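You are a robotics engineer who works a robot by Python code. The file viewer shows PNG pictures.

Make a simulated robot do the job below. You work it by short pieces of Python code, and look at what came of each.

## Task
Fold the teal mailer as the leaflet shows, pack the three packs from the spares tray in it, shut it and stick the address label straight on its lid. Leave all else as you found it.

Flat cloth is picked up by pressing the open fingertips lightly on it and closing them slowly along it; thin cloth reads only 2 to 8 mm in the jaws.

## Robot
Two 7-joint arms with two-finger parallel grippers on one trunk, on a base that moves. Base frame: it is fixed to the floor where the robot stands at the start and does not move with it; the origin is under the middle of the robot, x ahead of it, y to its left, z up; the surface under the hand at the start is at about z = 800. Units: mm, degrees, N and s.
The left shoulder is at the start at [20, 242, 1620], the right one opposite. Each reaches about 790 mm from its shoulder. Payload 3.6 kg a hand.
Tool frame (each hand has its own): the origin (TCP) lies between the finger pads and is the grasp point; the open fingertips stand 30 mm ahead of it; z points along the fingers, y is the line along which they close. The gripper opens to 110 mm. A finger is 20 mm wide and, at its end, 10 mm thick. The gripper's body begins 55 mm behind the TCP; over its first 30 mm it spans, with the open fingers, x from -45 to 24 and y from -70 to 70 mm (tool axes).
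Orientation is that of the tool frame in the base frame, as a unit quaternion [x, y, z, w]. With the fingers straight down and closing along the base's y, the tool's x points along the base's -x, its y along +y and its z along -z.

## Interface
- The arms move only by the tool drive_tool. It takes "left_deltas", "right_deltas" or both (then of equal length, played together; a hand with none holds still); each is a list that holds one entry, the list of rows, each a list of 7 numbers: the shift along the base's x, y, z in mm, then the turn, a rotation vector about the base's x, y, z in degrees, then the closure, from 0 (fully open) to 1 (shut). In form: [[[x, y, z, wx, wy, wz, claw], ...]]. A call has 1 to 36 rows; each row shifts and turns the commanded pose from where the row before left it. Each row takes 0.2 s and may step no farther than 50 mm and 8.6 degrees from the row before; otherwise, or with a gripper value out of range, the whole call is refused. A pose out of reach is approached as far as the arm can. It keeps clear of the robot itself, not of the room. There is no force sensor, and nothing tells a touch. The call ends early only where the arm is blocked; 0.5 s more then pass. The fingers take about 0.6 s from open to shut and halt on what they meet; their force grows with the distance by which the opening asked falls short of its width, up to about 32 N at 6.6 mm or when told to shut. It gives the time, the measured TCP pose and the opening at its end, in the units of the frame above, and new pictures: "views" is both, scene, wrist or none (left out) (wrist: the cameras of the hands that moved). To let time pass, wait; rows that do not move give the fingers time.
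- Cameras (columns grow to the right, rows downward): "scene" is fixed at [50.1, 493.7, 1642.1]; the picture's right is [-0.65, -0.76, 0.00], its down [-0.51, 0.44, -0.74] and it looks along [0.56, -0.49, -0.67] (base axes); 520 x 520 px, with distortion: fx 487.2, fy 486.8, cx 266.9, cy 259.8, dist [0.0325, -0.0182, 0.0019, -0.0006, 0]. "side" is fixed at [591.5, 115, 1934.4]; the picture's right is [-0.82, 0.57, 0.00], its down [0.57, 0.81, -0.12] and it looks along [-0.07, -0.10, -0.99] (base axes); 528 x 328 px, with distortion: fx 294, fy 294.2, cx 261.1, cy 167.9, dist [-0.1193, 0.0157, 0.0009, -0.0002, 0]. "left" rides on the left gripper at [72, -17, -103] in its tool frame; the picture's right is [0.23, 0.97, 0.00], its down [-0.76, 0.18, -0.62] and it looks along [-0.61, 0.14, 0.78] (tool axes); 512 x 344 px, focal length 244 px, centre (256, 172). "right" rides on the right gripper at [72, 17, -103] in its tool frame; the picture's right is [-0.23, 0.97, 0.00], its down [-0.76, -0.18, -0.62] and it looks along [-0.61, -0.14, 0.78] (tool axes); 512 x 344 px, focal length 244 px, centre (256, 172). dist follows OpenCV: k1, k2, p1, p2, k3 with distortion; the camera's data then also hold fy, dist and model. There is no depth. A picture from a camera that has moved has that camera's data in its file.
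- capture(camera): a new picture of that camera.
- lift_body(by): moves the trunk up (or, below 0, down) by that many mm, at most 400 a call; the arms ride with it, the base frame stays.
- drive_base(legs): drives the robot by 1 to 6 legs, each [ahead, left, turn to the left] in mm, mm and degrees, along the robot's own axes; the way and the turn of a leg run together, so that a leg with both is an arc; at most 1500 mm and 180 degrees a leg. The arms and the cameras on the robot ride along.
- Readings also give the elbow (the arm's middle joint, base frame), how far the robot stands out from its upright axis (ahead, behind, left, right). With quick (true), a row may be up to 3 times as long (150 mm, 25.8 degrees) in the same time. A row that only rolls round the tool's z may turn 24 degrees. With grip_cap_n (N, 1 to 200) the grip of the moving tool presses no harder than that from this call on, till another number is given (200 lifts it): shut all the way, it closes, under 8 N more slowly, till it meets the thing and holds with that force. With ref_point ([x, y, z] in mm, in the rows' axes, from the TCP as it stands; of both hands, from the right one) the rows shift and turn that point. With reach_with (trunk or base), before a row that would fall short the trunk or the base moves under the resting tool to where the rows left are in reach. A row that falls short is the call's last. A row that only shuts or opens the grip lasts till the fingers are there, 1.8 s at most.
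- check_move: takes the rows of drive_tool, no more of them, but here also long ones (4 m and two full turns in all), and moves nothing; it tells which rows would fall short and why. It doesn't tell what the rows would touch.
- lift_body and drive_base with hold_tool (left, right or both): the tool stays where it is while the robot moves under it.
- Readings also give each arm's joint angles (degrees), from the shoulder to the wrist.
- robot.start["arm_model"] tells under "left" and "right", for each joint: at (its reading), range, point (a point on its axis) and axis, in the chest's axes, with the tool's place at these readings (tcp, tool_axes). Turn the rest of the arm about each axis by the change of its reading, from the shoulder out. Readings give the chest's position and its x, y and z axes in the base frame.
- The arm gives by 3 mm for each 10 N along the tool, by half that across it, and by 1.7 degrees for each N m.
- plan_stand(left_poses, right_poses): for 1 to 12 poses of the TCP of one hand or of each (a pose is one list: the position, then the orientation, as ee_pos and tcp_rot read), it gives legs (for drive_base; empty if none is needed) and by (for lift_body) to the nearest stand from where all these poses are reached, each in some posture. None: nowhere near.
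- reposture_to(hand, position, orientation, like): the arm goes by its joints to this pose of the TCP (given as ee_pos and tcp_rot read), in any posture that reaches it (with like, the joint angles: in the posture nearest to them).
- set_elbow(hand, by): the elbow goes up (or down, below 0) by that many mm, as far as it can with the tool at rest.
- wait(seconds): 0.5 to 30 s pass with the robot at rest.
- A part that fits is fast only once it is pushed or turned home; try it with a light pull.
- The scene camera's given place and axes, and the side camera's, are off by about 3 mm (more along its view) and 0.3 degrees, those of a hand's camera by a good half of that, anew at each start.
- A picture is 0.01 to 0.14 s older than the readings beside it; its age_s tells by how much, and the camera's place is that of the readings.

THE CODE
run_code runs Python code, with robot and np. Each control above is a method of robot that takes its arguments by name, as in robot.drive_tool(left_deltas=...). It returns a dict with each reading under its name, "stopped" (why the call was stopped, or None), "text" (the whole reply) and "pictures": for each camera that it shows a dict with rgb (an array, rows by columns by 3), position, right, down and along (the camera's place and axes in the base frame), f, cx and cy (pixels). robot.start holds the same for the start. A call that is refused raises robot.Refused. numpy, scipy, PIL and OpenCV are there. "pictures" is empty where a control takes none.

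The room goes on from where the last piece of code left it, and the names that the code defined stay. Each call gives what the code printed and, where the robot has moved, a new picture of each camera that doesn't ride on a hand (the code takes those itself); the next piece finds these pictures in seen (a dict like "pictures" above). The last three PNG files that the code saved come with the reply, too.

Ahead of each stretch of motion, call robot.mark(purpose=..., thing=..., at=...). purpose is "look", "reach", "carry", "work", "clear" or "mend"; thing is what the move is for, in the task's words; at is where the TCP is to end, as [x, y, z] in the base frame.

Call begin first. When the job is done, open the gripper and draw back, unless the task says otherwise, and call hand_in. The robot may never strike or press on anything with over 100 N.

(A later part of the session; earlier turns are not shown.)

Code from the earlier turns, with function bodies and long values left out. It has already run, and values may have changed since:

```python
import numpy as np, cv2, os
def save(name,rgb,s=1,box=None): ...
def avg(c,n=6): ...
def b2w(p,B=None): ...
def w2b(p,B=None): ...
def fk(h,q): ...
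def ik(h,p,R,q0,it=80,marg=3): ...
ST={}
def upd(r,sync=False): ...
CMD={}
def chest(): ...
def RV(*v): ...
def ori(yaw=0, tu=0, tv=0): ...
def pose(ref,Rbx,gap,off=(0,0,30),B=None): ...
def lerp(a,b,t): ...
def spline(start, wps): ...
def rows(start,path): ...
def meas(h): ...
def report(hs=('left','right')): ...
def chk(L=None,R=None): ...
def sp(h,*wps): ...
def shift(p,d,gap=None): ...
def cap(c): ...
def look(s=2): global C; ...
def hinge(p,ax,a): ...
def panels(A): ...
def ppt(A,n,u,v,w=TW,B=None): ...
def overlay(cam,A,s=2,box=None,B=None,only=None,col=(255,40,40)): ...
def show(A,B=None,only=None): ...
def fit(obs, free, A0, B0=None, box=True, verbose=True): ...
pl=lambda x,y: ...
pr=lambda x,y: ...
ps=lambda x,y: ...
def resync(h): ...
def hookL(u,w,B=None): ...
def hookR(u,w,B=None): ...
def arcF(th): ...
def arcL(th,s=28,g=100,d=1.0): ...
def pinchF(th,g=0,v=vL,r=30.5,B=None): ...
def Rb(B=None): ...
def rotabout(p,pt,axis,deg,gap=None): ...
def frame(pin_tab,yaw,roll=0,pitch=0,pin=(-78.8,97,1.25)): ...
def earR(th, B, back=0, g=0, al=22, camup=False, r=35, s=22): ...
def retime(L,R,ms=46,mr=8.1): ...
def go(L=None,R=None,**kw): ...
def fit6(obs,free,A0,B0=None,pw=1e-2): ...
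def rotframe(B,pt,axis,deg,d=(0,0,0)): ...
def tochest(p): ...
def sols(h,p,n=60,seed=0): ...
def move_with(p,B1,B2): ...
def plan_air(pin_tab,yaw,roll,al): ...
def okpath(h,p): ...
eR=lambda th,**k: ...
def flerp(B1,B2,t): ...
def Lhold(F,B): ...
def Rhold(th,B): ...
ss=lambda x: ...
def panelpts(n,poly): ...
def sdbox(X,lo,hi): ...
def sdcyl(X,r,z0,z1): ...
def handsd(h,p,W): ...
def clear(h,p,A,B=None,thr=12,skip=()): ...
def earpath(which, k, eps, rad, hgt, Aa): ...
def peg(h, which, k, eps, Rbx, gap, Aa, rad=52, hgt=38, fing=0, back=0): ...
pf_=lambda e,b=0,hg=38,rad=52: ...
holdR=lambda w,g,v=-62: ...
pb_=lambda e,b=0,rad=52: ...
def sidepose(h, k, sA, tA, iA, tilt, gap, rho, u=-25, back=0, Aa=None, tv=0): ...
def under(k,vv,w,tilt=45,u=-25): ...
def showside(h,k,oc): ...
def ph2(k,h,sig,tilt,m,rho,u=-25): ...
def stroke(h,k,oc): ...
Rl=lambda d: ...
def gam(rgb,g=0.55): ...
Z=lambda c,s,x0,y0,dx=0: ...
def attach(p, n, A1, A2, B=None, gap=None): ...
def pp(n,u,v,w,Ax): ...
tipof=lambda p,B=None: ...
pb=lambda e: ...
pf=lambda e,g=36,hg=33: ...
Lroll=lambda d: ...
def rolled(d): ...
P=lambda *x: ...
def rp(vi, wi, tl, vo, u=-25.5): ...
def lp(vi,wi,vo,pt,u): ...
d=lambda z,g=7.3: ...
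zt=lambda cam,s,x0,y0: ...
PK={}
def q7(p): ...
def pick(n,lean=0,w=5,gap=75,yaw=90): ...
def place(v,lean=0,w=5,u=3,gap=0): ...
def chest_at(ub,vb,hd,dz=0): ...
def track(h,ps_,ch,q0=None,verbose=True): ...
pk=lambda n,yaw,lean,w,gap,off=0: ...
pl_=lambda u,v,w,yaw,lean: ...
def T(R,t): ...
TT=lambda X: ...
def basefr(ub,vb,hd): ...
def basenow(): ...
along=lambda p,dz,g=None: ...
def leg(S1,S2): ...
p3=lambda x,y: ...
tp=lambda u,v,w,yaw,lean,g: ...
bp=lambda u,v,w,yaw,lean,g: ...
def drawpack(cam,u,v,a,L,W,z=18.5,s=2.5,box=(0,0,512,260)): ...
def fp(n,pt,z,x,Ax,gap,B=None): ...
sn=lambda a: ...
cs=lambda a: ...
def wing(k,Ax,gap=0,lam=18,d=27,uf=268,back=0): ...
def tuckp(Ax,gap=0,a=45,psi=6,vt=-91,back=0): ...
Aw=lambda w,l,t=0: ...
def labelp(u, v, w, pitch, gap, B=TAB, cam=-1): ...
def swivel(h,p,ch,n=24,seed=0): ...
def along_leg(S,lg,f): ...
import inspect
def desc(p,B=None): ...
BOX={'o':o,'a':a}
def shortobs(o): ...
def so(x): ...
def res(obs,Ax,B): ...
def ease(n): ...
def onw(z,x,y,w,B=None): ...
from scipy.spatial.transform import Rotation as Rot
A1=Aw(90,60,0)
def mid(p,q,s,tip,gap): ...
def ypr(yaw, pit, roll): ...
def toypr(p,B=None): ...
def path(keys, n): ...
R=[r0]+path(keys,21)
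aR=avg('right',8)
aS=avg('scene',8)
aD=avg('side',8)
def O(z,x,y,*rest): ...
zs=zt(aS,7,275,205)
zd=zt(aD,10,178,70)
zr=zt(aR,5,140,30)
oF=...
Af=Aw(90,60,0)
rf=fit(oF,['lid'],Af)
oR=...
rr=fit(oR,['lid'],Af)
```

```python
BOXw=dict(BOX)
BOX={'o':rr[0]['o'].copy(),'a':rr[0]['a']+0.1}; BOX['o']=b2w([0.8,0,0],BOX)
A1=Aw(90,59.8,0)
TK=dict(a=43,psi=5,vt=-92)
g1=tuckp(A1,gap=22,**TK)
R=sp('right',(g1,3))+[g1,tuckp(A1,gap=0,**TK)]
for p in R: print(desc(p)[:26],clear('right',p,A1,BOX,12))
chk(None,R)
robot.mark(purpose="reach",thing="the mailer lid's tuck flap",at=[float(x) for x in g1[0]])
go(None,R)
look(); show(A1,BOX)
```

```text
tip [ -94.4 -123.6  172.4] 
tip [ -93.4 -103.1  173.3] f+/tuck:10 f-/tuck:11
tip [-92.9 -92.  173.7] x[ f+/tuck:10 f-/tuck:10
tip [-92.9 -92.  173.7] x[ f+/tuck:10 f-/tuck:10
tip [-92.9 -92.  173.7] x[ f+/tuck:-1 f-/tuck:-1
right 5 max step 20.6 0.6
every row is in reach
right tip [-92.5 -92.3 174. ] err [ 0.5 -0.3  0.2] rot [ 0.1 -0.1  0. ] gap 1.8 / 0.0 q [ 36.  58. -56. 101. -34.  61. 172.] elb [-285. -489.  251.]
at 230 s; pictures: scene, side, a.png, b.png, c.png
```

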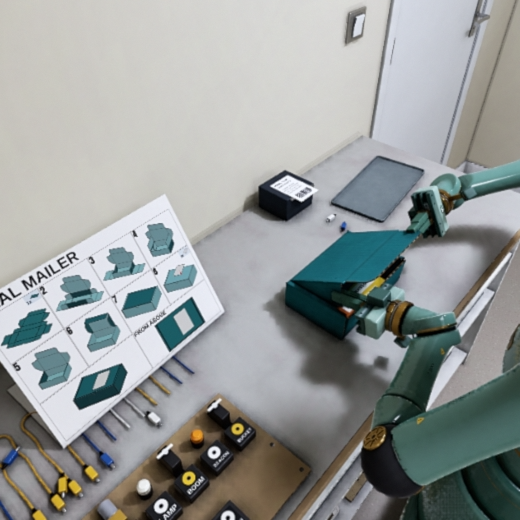

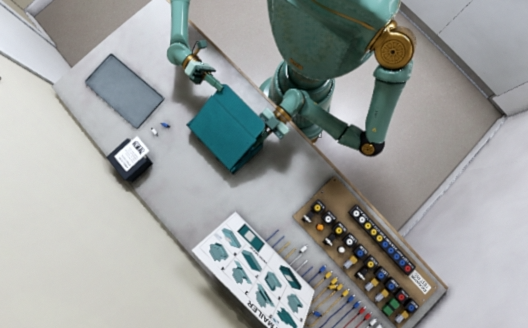

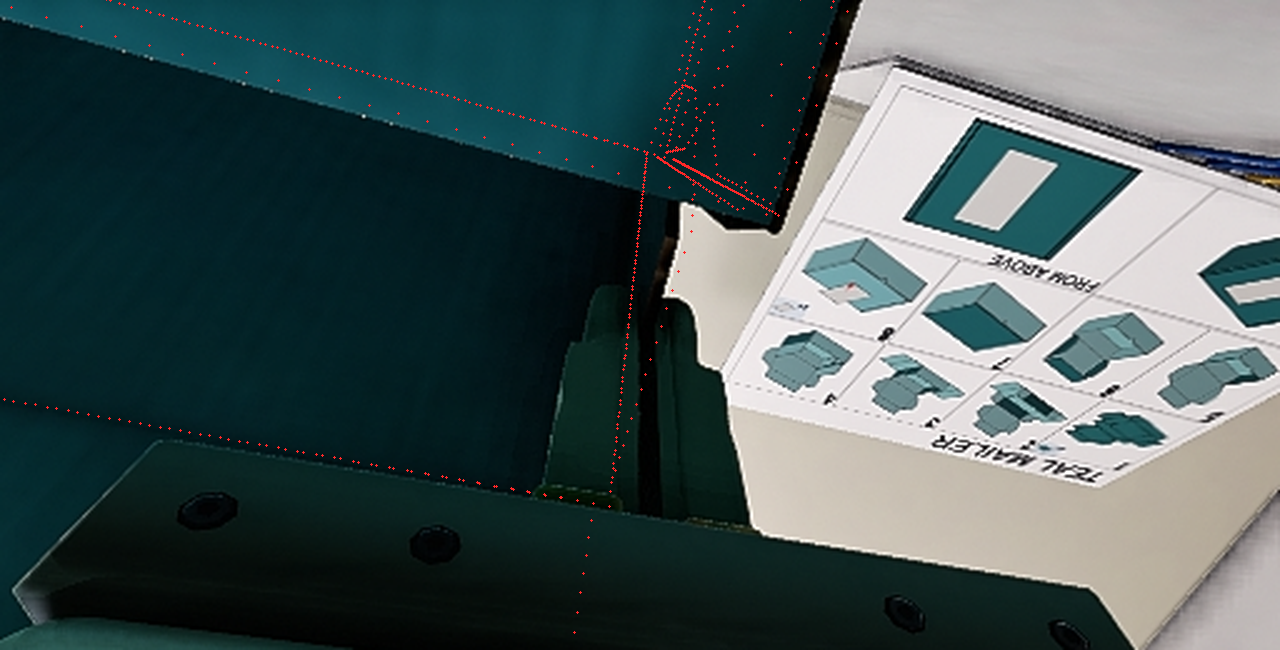

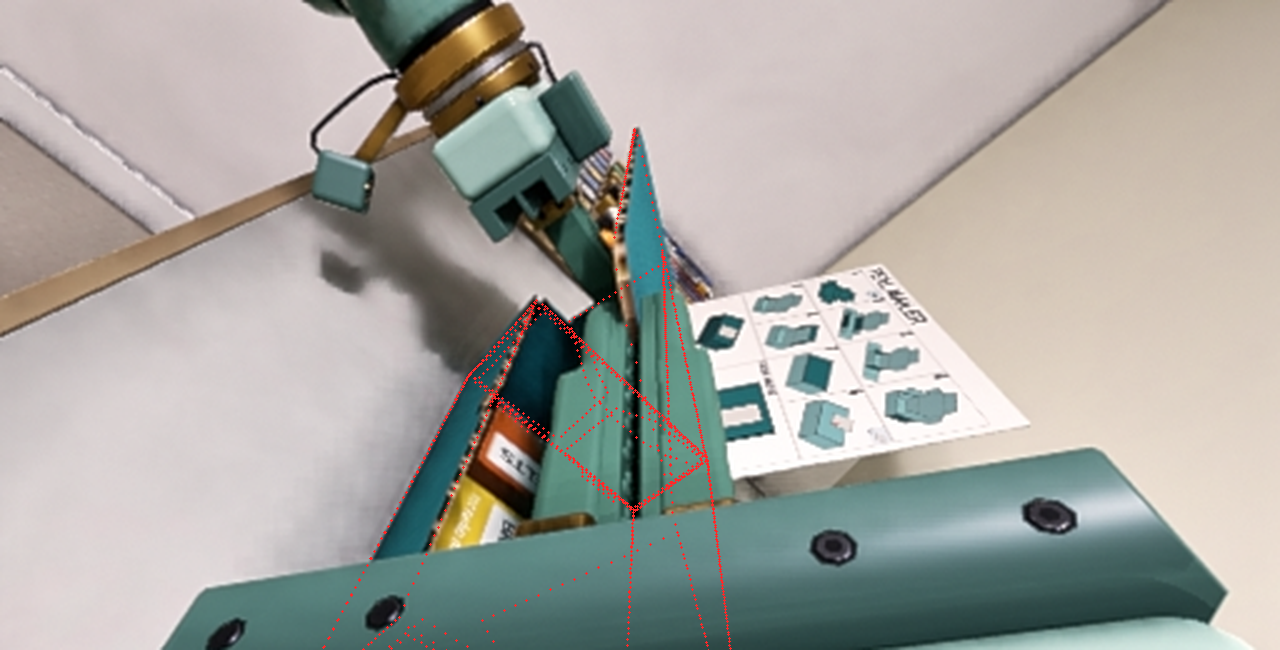

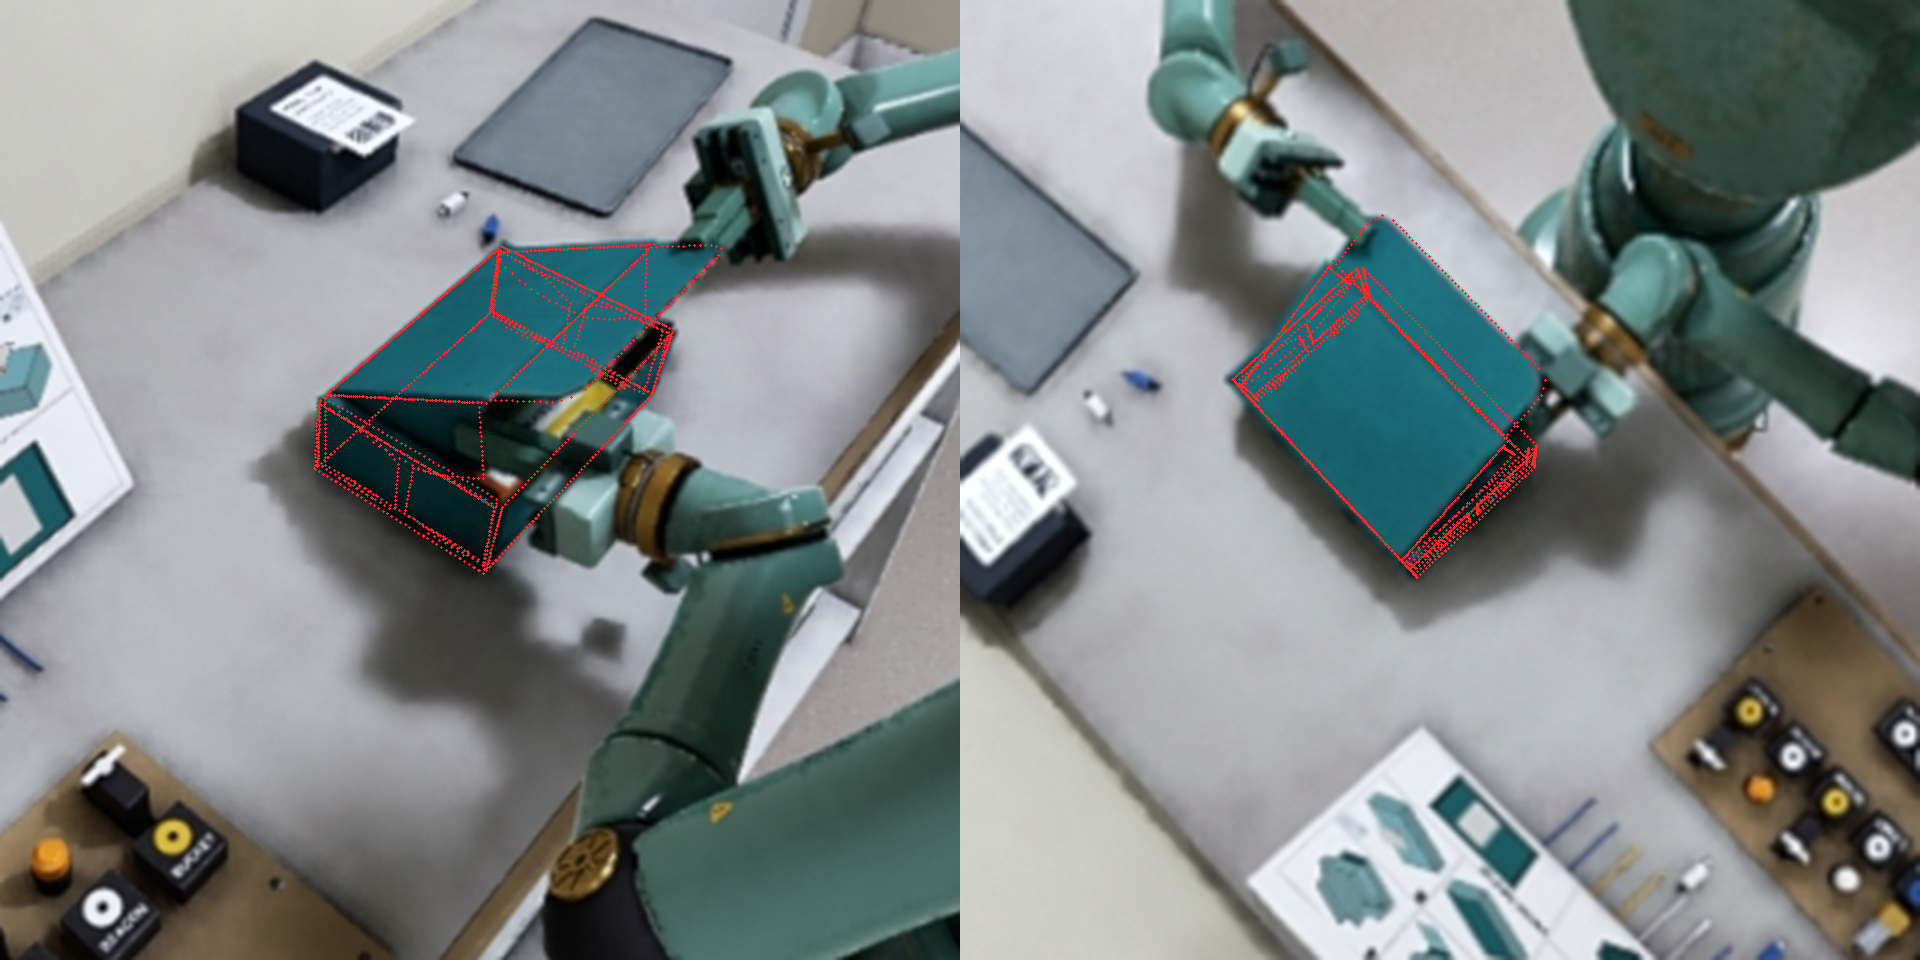

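```python
def lidpt(r,v,l,h=0):
    # point h above the lid's outer face, r from its hinge
    return pp('lid',151.3+r,v,-h,Aw(90,l,0))
print(lidpt(120,15,60),lidpt(120,15,68),lidpt(120,15,90),lidpt(120,15,60,20))
l0=along(CMD['left'],0,14)
t0=tipof(l0); y0=toypr(l0); print(t0,y0)
hov=lidpt(118,15,60,22)
keys=[(0,t0,y0,14),(3,(-72,114,115),(-1,11,-2),16),(6,(-80,146,124),(-12,14,-2),12),(10,(-62,150,165),(-26,34,0),2),(13,(-35,95,186),(-32,52,0),0),(17,hov,(-35,66,0),0)]
L=[l0]+path(keys,17)
ts=[0]*6+list(101*ease(12))
R=[tuckp(Aw(90,59.8,t),gap=0,**TK) for t in ts]
for i,(p,t) in enumerate(zip(L,ts)):
    Ax=Aw(88,59.8,ts[min(i+2,len(ts)-1)]); Ay=Aw(88,59.8,ts[max(i-2,0)])
    print(desc(p)[:26],toypr(p),round(t),clear('left',p,Ax,BOX,16),'|',clear('left',p,Ay,BOX,16))
chk(L,R)
```

```text
[-24.5   15.   134.83] [-31.99  15.   119.86] [-41.2  15.   75. ] [-14.5   15.   152.15]
[-40.  107.3 108.7] [ 0.82 12.01 -1.77]
tip [-40.  107.3 108.7] x[ [ 0.82 12.01 -1.77] 0 mot/tuck:11 f+/wL:-1 f-/wL:11 | mot/tuck:11 f+/wL:-1 f-/wL:11
tip [-53.9 108.2 110.5] x[ [ 0.58 11.3  -1.88] 0 f+/wL:1 f-/wL:11 | f+/wL:1 f-/wL:11
tip [-65.1 110.6 112.6] x[ [-0.07 11.04 -1.97] 0 f+/wL:9 f-/wL:12 | f+/wL:9 f-/wL:12
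tip [-72. 114. 115.] x[-0. [-1. 11. -2.] 0 f-/wL:16 | f-/wL:16
tip [-76.  123.5 117.4] x[ [-3.52 11.42 -2.  ] 0  | 
tip [-78.9 137.7 120.2] x[ [-7.79 12.5  -2.  ] 0  | 
tip [-80. 146. 124.] x[-0. [-12.  14.  -2.] 6  | 
tip [-78.3 147.7 131.4] x[ [-15.73  17.01  -1.69] 13  | 
tip [-74.  149.  142.6] x[ [-19.54  22.07  -1.  ] 21  | 
tip [-68.2 149.7 154.8] x[ [-23.07  28.1   -0.31] 30  | 
tip [-62. 150. 165.] x[-0. [-26.  34.  -0.] 40  | 
tip [-53.9 140.  174.1] x[ [-28.42  40.11  -0.  ] 50  | 
tip [-43.8 117.7 182.4] x[ [-30.51  46.56   0.  ] 61  | 
tip [-35.  95. 186.] x[-0. [-32.  52.  -0.] 71  | 
tip [-28.1  75.7 184. ] x[ [-33.09  56.32  -0.  ] 80  | 
tip [-21.8  55.9 177.9] x[ [-34.04  60.2    0.  ] 88  | 
tip [-16.3  35.7 167.6] x[ [-34.72  63.49  -0.  ] 95  | 
tip [-11.8  15.  152.9] x[ [-35.  66.  -0.] 101 f+/lid:14 f-/lid:11 | f+/lid:14 f-/lid:11
left 18 max step 28.0 7.2
right 18 max step 7.2 10.3
every row is in reach
at 230 s; pictures: scene, side
```

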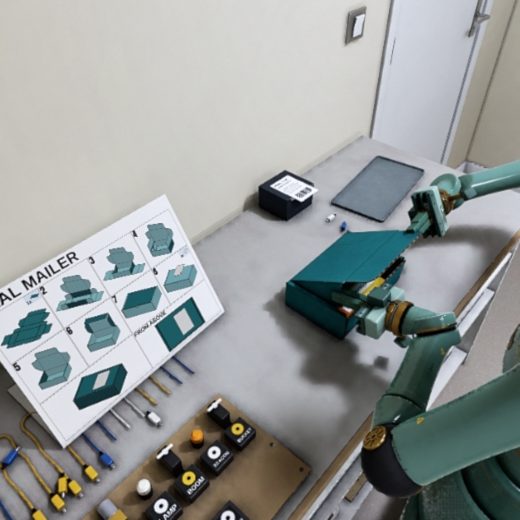

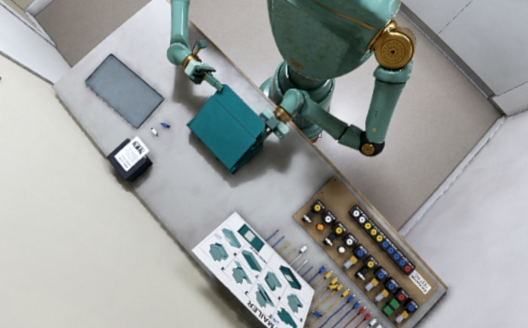

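```python
robot.mark(purpose="work",thing="fold the mailer lid's tuck flap",at=[float(x) for x in R[-1][0]])
go(L,R)
A1=Aw(88,59.8,101)
look(); show(A1,BOX)
```

```text
left tip [-10.6  15.  156.9] err [ 1.1 -0.3  4. ] rot [ 0.5 -0.3 -0. ] gap 0.0 / 0.0 q [ 102.   16. -105.  100.   93.  -68.   66.] elb [-185.  328.  429.]
right tip [-69.7 -96.8 108.1] err [-0.1 -4.8 -2.8] rot [-1.1  0.4 -0.6] gap 1.9 / 0.0 q [ 28.  50. -45.  92. -53.  63.  80.] elb [-297. -464.  218.]
at 234 s; pictures: scene, side, a.png, b.png, c.png
```

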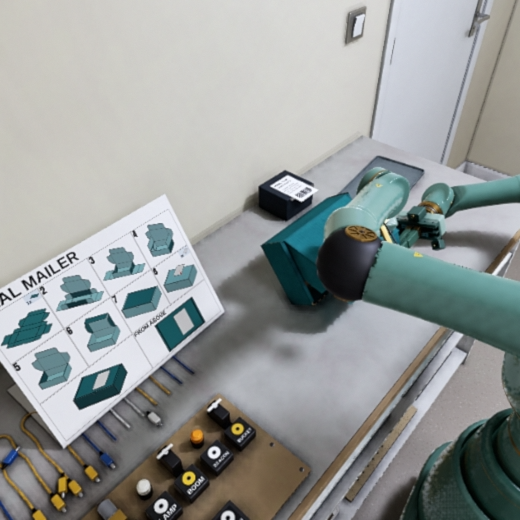

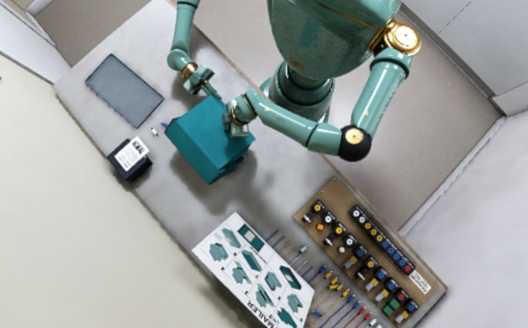

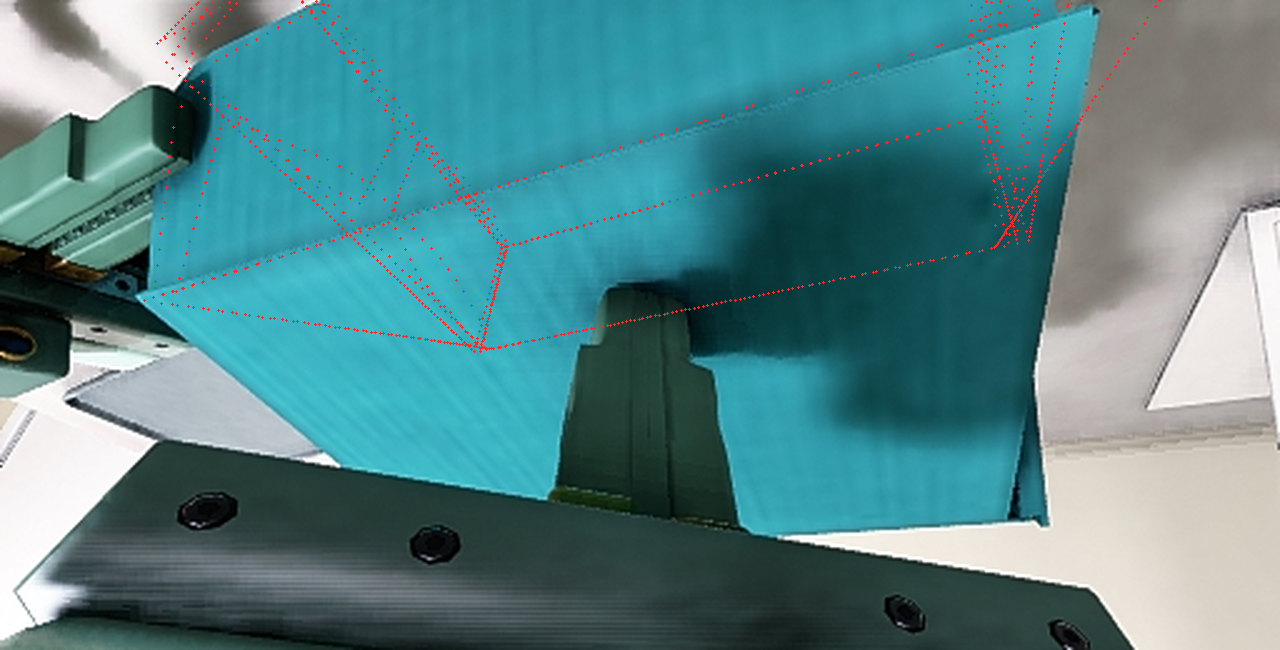

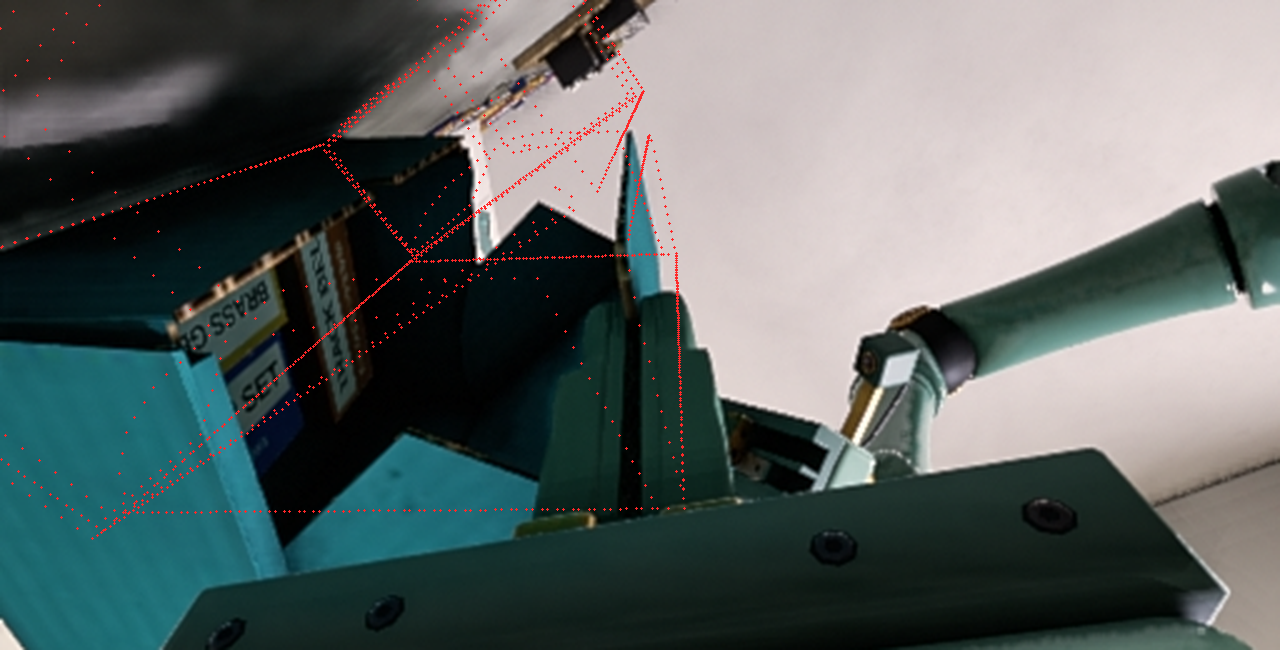

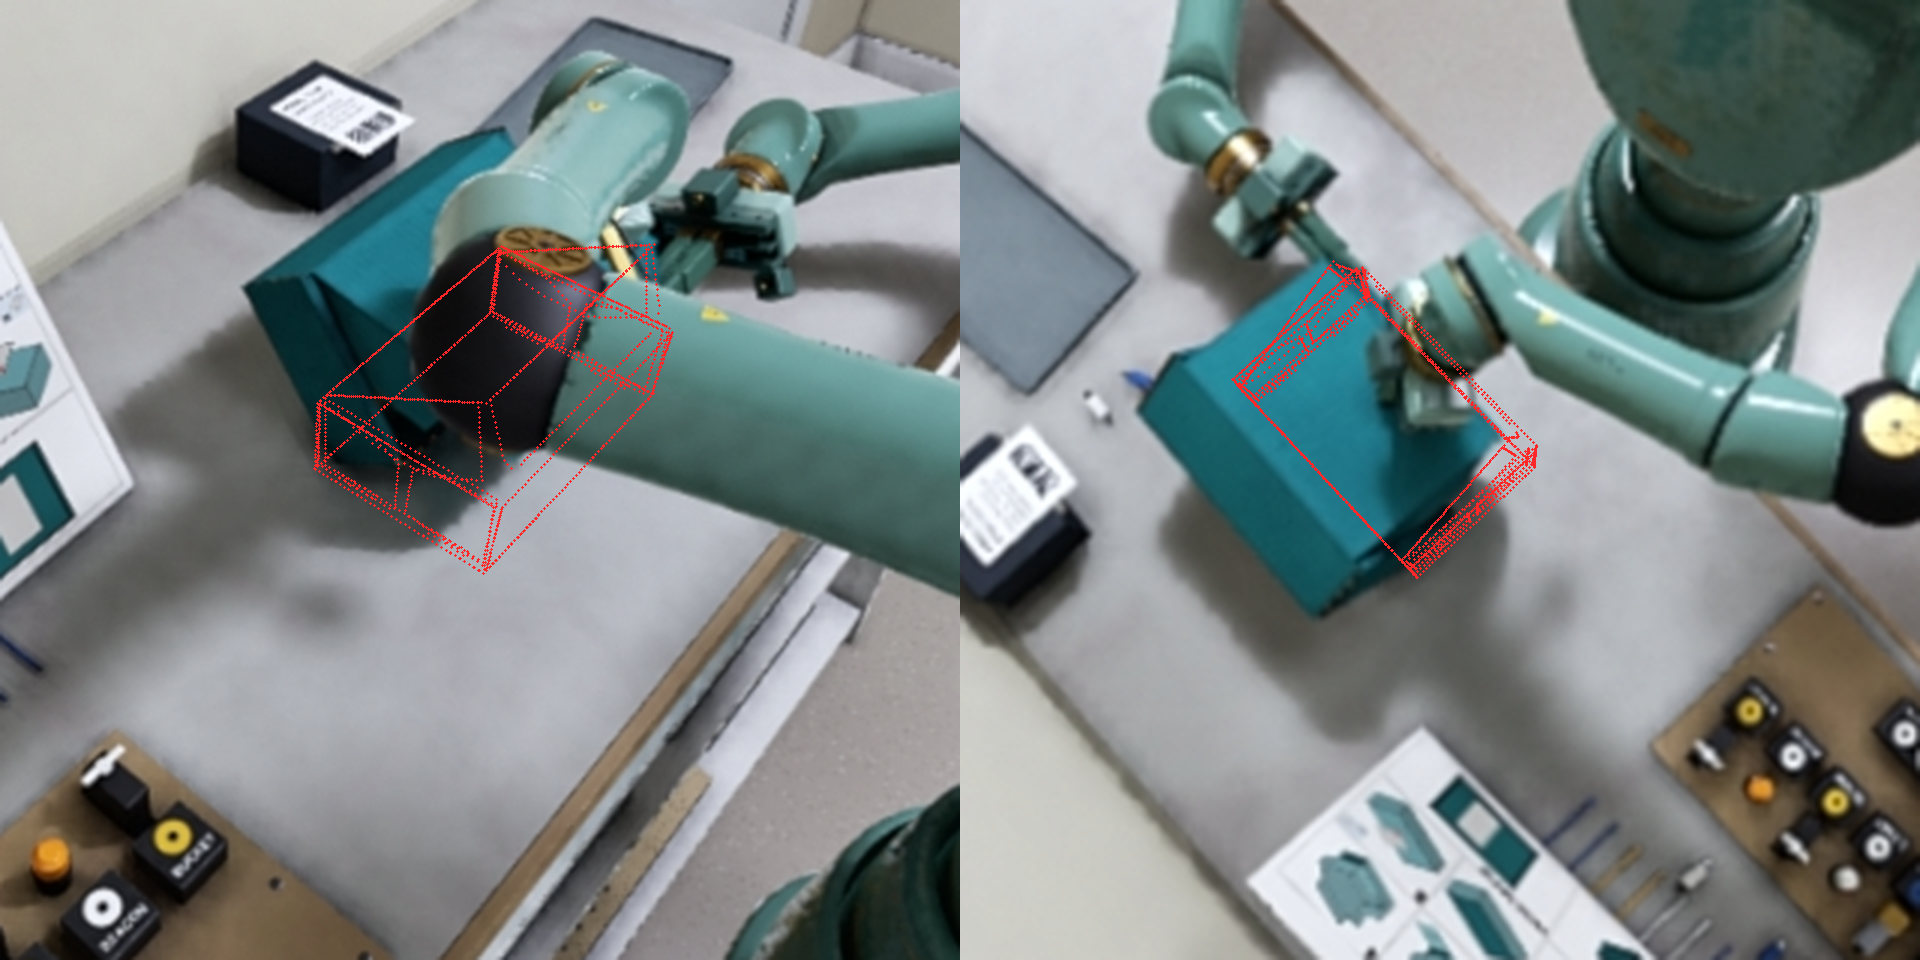

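```python
aR=avg('right',8); aS=avg('scene',8); aD=avg('side',8); aL=avg('left',4)
save('a.png',gam(aR['rgb'],0.45),4.5,(0,30,280,260)); save('b.png',gam(aS['rgb'],0.55),7,(250,180,405,330)); save('c.png',gam(aD['rgb'],0.55),10,(150,80,265,195))
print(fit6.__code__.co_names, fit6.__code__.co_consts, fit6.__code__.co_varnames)
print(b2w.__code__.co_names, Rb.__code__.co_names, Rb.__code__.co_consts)
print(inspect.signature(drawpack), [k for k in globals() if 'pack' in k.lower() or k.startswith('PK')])
```

```text
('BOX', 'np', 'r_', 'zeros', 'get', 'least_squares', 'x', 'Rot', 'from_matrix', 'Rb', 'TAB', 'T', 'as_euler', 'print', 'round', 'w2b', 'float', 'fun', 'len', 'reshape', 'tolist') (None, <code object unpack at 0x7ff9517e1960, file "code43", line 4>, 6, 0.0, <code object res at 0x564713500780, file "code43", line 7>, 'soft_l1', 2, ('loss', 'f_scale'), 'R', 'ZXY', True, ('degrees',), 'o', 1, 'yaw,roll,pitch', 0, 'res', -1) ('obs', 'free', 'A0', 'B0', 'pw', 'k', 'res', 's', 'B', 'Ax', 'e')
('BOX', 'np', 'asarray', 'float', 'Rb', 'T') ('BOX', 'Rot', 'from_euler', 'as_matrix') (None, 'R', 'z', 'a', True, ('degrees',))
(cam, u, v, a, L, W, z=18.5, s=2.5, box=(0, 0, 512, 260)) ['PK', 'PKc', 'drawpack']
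at 234 s; pictures: a.png, b.png, c.png
```

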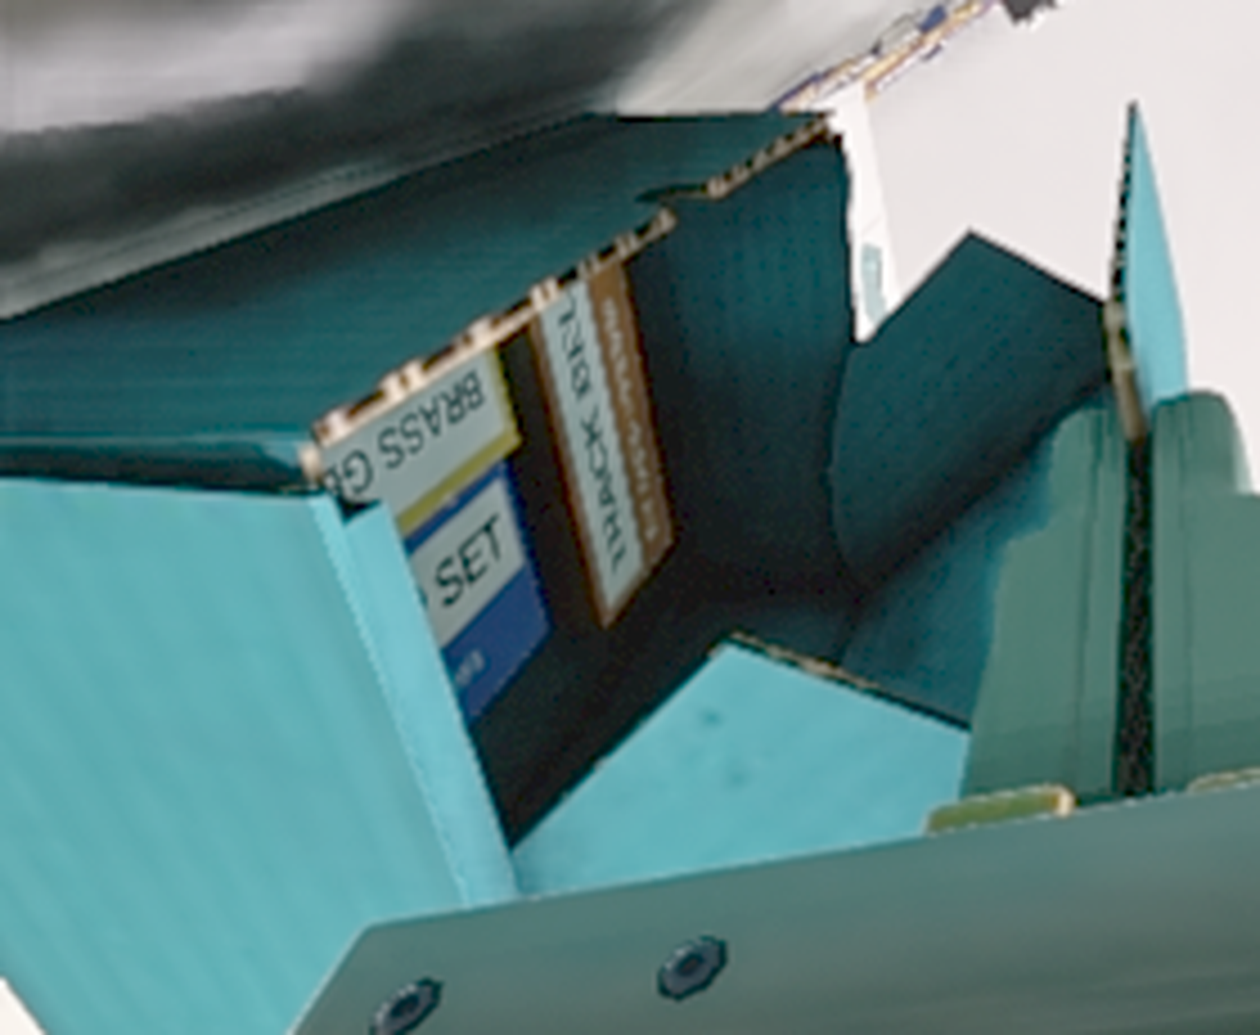

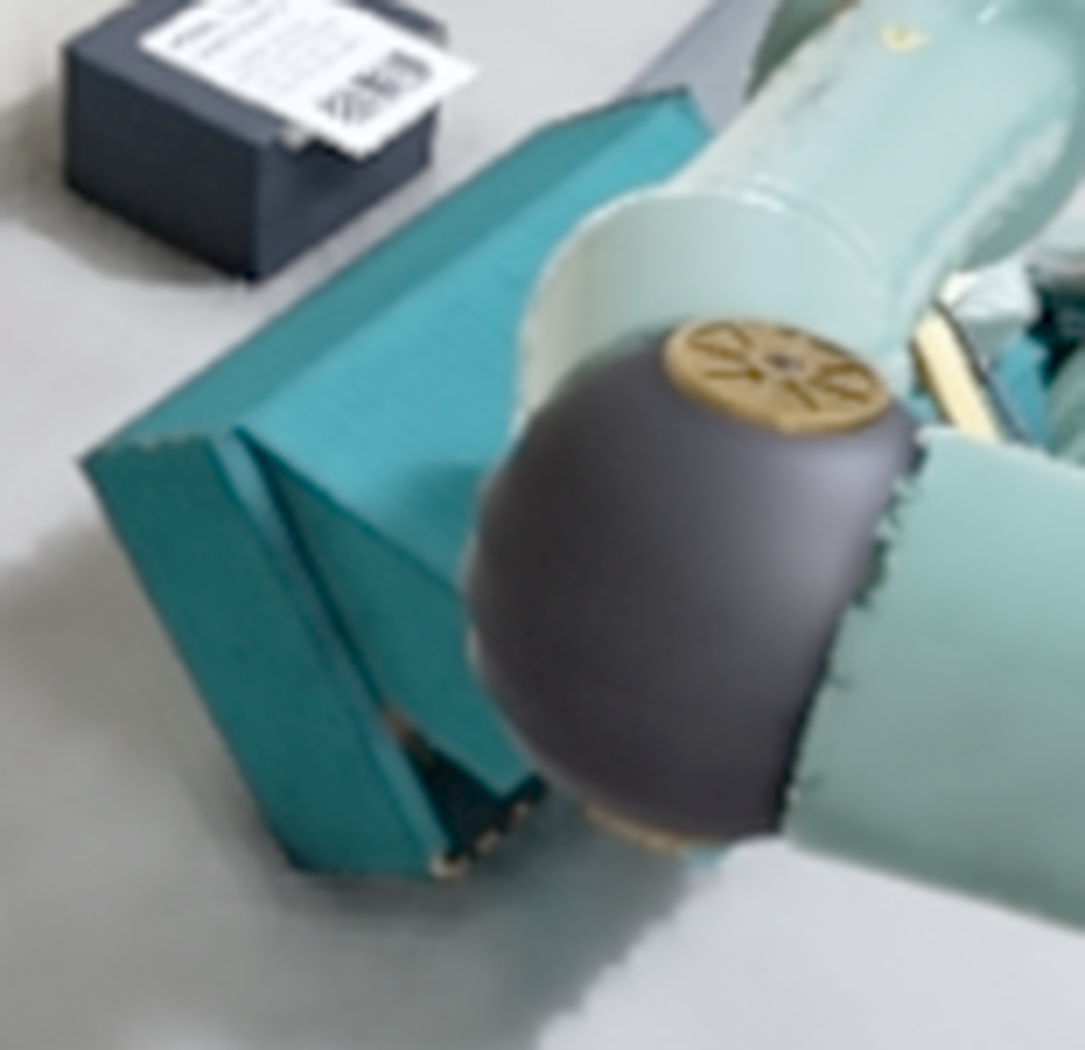

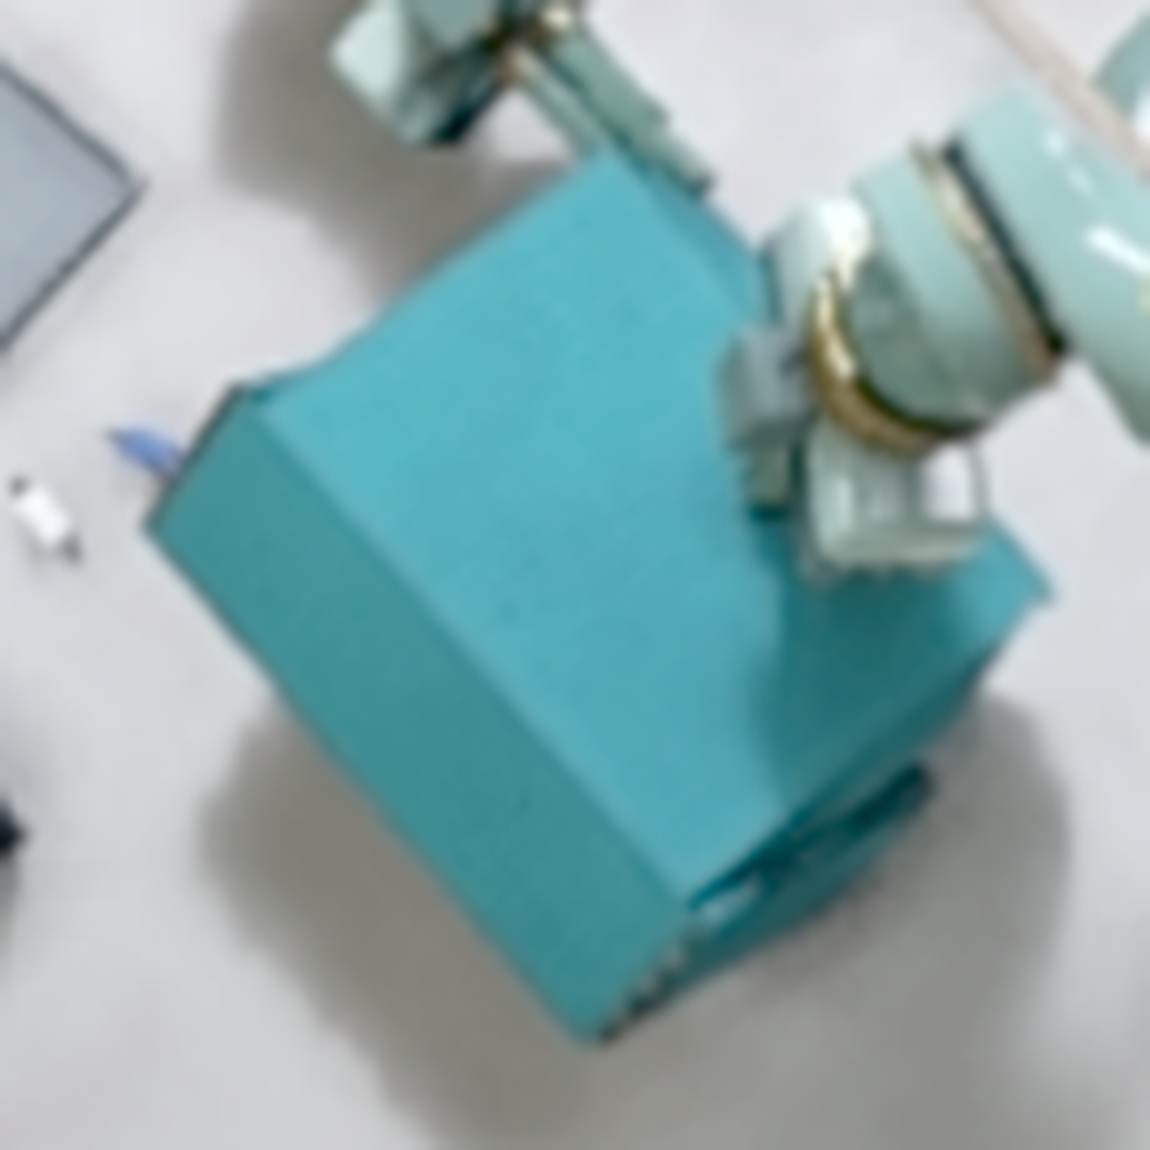

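```python
zr=zt(aR,4.5,0,30); zs=zt(aS,7,250,180); zd=zt(aD,10,150,80); zl=zt(aL,2.5,0,0)
oR=[O(zr,830,122,'F',-151.3,119.3,1.2),O(zr,312,465,'F',-151.3,-119.3,1.2),O(zr,595,113,'F',-78.8,121,0),O(zr,970,232,'wL',277,176,1.2),O(zr,725,638,'wR',277,-176,0),O(zr,312,492,'sR',-78.5,-195,0),O(zr,1135,103,'tuck',371,95,0)]
oL=[O(zl,137,297,'lid',307,-112,0),O(zl,1096,10,'lid',307,112,0),O(zl,1047,525,'sL',78.5,195,0)]
oF=[O(zs,80,460,'sL',78.5,122.7,0),O(zs,215,432,'sL',78.5,195,0),O(zs,295,868,'sL',-78.5,122.7,0),O(zs,440,875,'sL',-78.5,195,0),O(zs,540,130,'sR',78.5,-122.7,0),O(zs,685,90,'sR',78.5,-195,0),
    O(zd,145,522,'sR',78.5,-122.7,0),O(zd,240,388,'sR',78.5,-195,0),O(zd,590,1047,'sL',78.5,122.7,0),O(zd,612,148,'lid',307,-112,0),O(zd,1052,600,'lid',307,112,0)]
Af=Aw(88,60,55); Af['F']=85.5
B0={'o':b2w([60,0,55],BOX),'a':BOX['a'],'R':Rb(BOX)@Rot.from_euler('y',-45,degrees=True).as_matrix()}
r6=fit6(oR+oL+oF,['lid','tuck'],Af,B0)
BT,AT=r6
print(AT)
def W(n,u,v,w=1.25,Ax=None,B=None): return w2b(b2w(pp(n,u,v,w,Ax or AT),B or BT),BOX)
for nm,args in [('front bottom L',('F',-78.8,122,0)),('front bottom R',('F',-78.8,-122,0)),('back bottom L',('B',78.8,122,0)),('back bottom R',('B',78.8,-122,0)),('hinge L',('lid',151.3,112,0)),('hinge R',('lid',151.3,-112,0)),('tuck hinge L',('lid',307,112,1.25)),('tuck hinge R',('lid',307,-112,1.25)),('tuck edge L',('tuck',373,90,1.25)),('tuck edge R',('tuck',373,-90,1.25)),('F top',('F',-151.3,0,1.25))]:
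    print(nm,W(*args))
print(desc(CMD['right'])); print(desc(CMD['left'])); print(PK)
look(); show(AT,BT)
```

```text
o [147.4 -48.8  68.9] yaw,roll,pitch [-1.1  1.  52.8] {'lid': 48.1, 'tuck': 60.6} res [[3.5, -0.3], [-1.0, -1.9], [-0.3, 0.6], [-0.8, 0.1], [-3.6, 2.7], [-2.0, 2.7], [0.2, 1.1], [-0.6, 1.0], [-0.4, 0.7], [0.9, 1.9], [-1.0, 2.2], [-0.8, 2.7], [-0.5, 1.8], [-1.2, -1.4], [0.9, -0.3], [0.3, -0.2], [2.9, -0.6], [0.9, -3.0], [5.6, -0.8], [2.4, -1.6], [-3.8, 2.3]]
{'F': 85.5, 'B': 90, 'lid': np.float64(48.091387393449864), 'eBR': 91.88383773665832, 'eFR': 90.0, 'eFL': 90.0, 'eBL': 90.0, 'sL': 90.0, 'tL': 82.0, 'iL': 98.0, 'sR': 89.95633393732348, 'tR': 90.0, 'iR': 90.0, 'wL': 88, 'wR': 88, 'tuck': np.float64(60.62006950658496)}
front bottom L [ 66.29 109.25   3.68]
front bottom R [  59.46 -134.61    7.94]
back bottom L [162.97 108.78 131.28]
back bottom R [ 156.14 -135.09  135.55]
hinge L [103.97 101.2  175.49]
hinge R [  97.71 -122.68  179.4 ]
tuck hinge L [-48.63 104.93 144.77]
tuck hinge R [ -54.89 -118.95  148.69]
tuck edge L [-70.16  82.44  82.57]
tuck edge R [-75.2  -97.47  85.71]
F top [  2.57 -10.29  45.99]
tip [-69.9 -92.  111.5] x[-0.33 -0.09 -0.94] y[-0.94  0.    0.33] z[-0.03  1.   -0.08] claw 1.000
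tip [-11.8  15.  152.9] x[-0.75  0.52 -0.41] y[ 0.57  0.82 -0.  ] z[ 0.33 -0.23 -0.91] claw 1.000
{'blue': array([[ 233.1, -435.4,   18. ],
       [ 217.4, -343.7,   18. ],
       [ 268.6, -336.8,   18. ],
       [ 283.4, -425. ,   18. ]]), 'yellow': array([[ 148.1, -459.1,   18. ],
       [ 140.9, -357.6,   18. ],
       [ 198.3, -353. ,   18. ],
       [ 205.1, -455.7,   18. ]]), 'orange': array([[ 176.7, -602.4,   18. ],
       [ 160.8, -479.9,   18. ],
       [ 216.7, -472.3,   18. ],
       [ 231.8, -593.8,   18. ]])}
at 234 s; pictures: a.png, b.png, c.png
```

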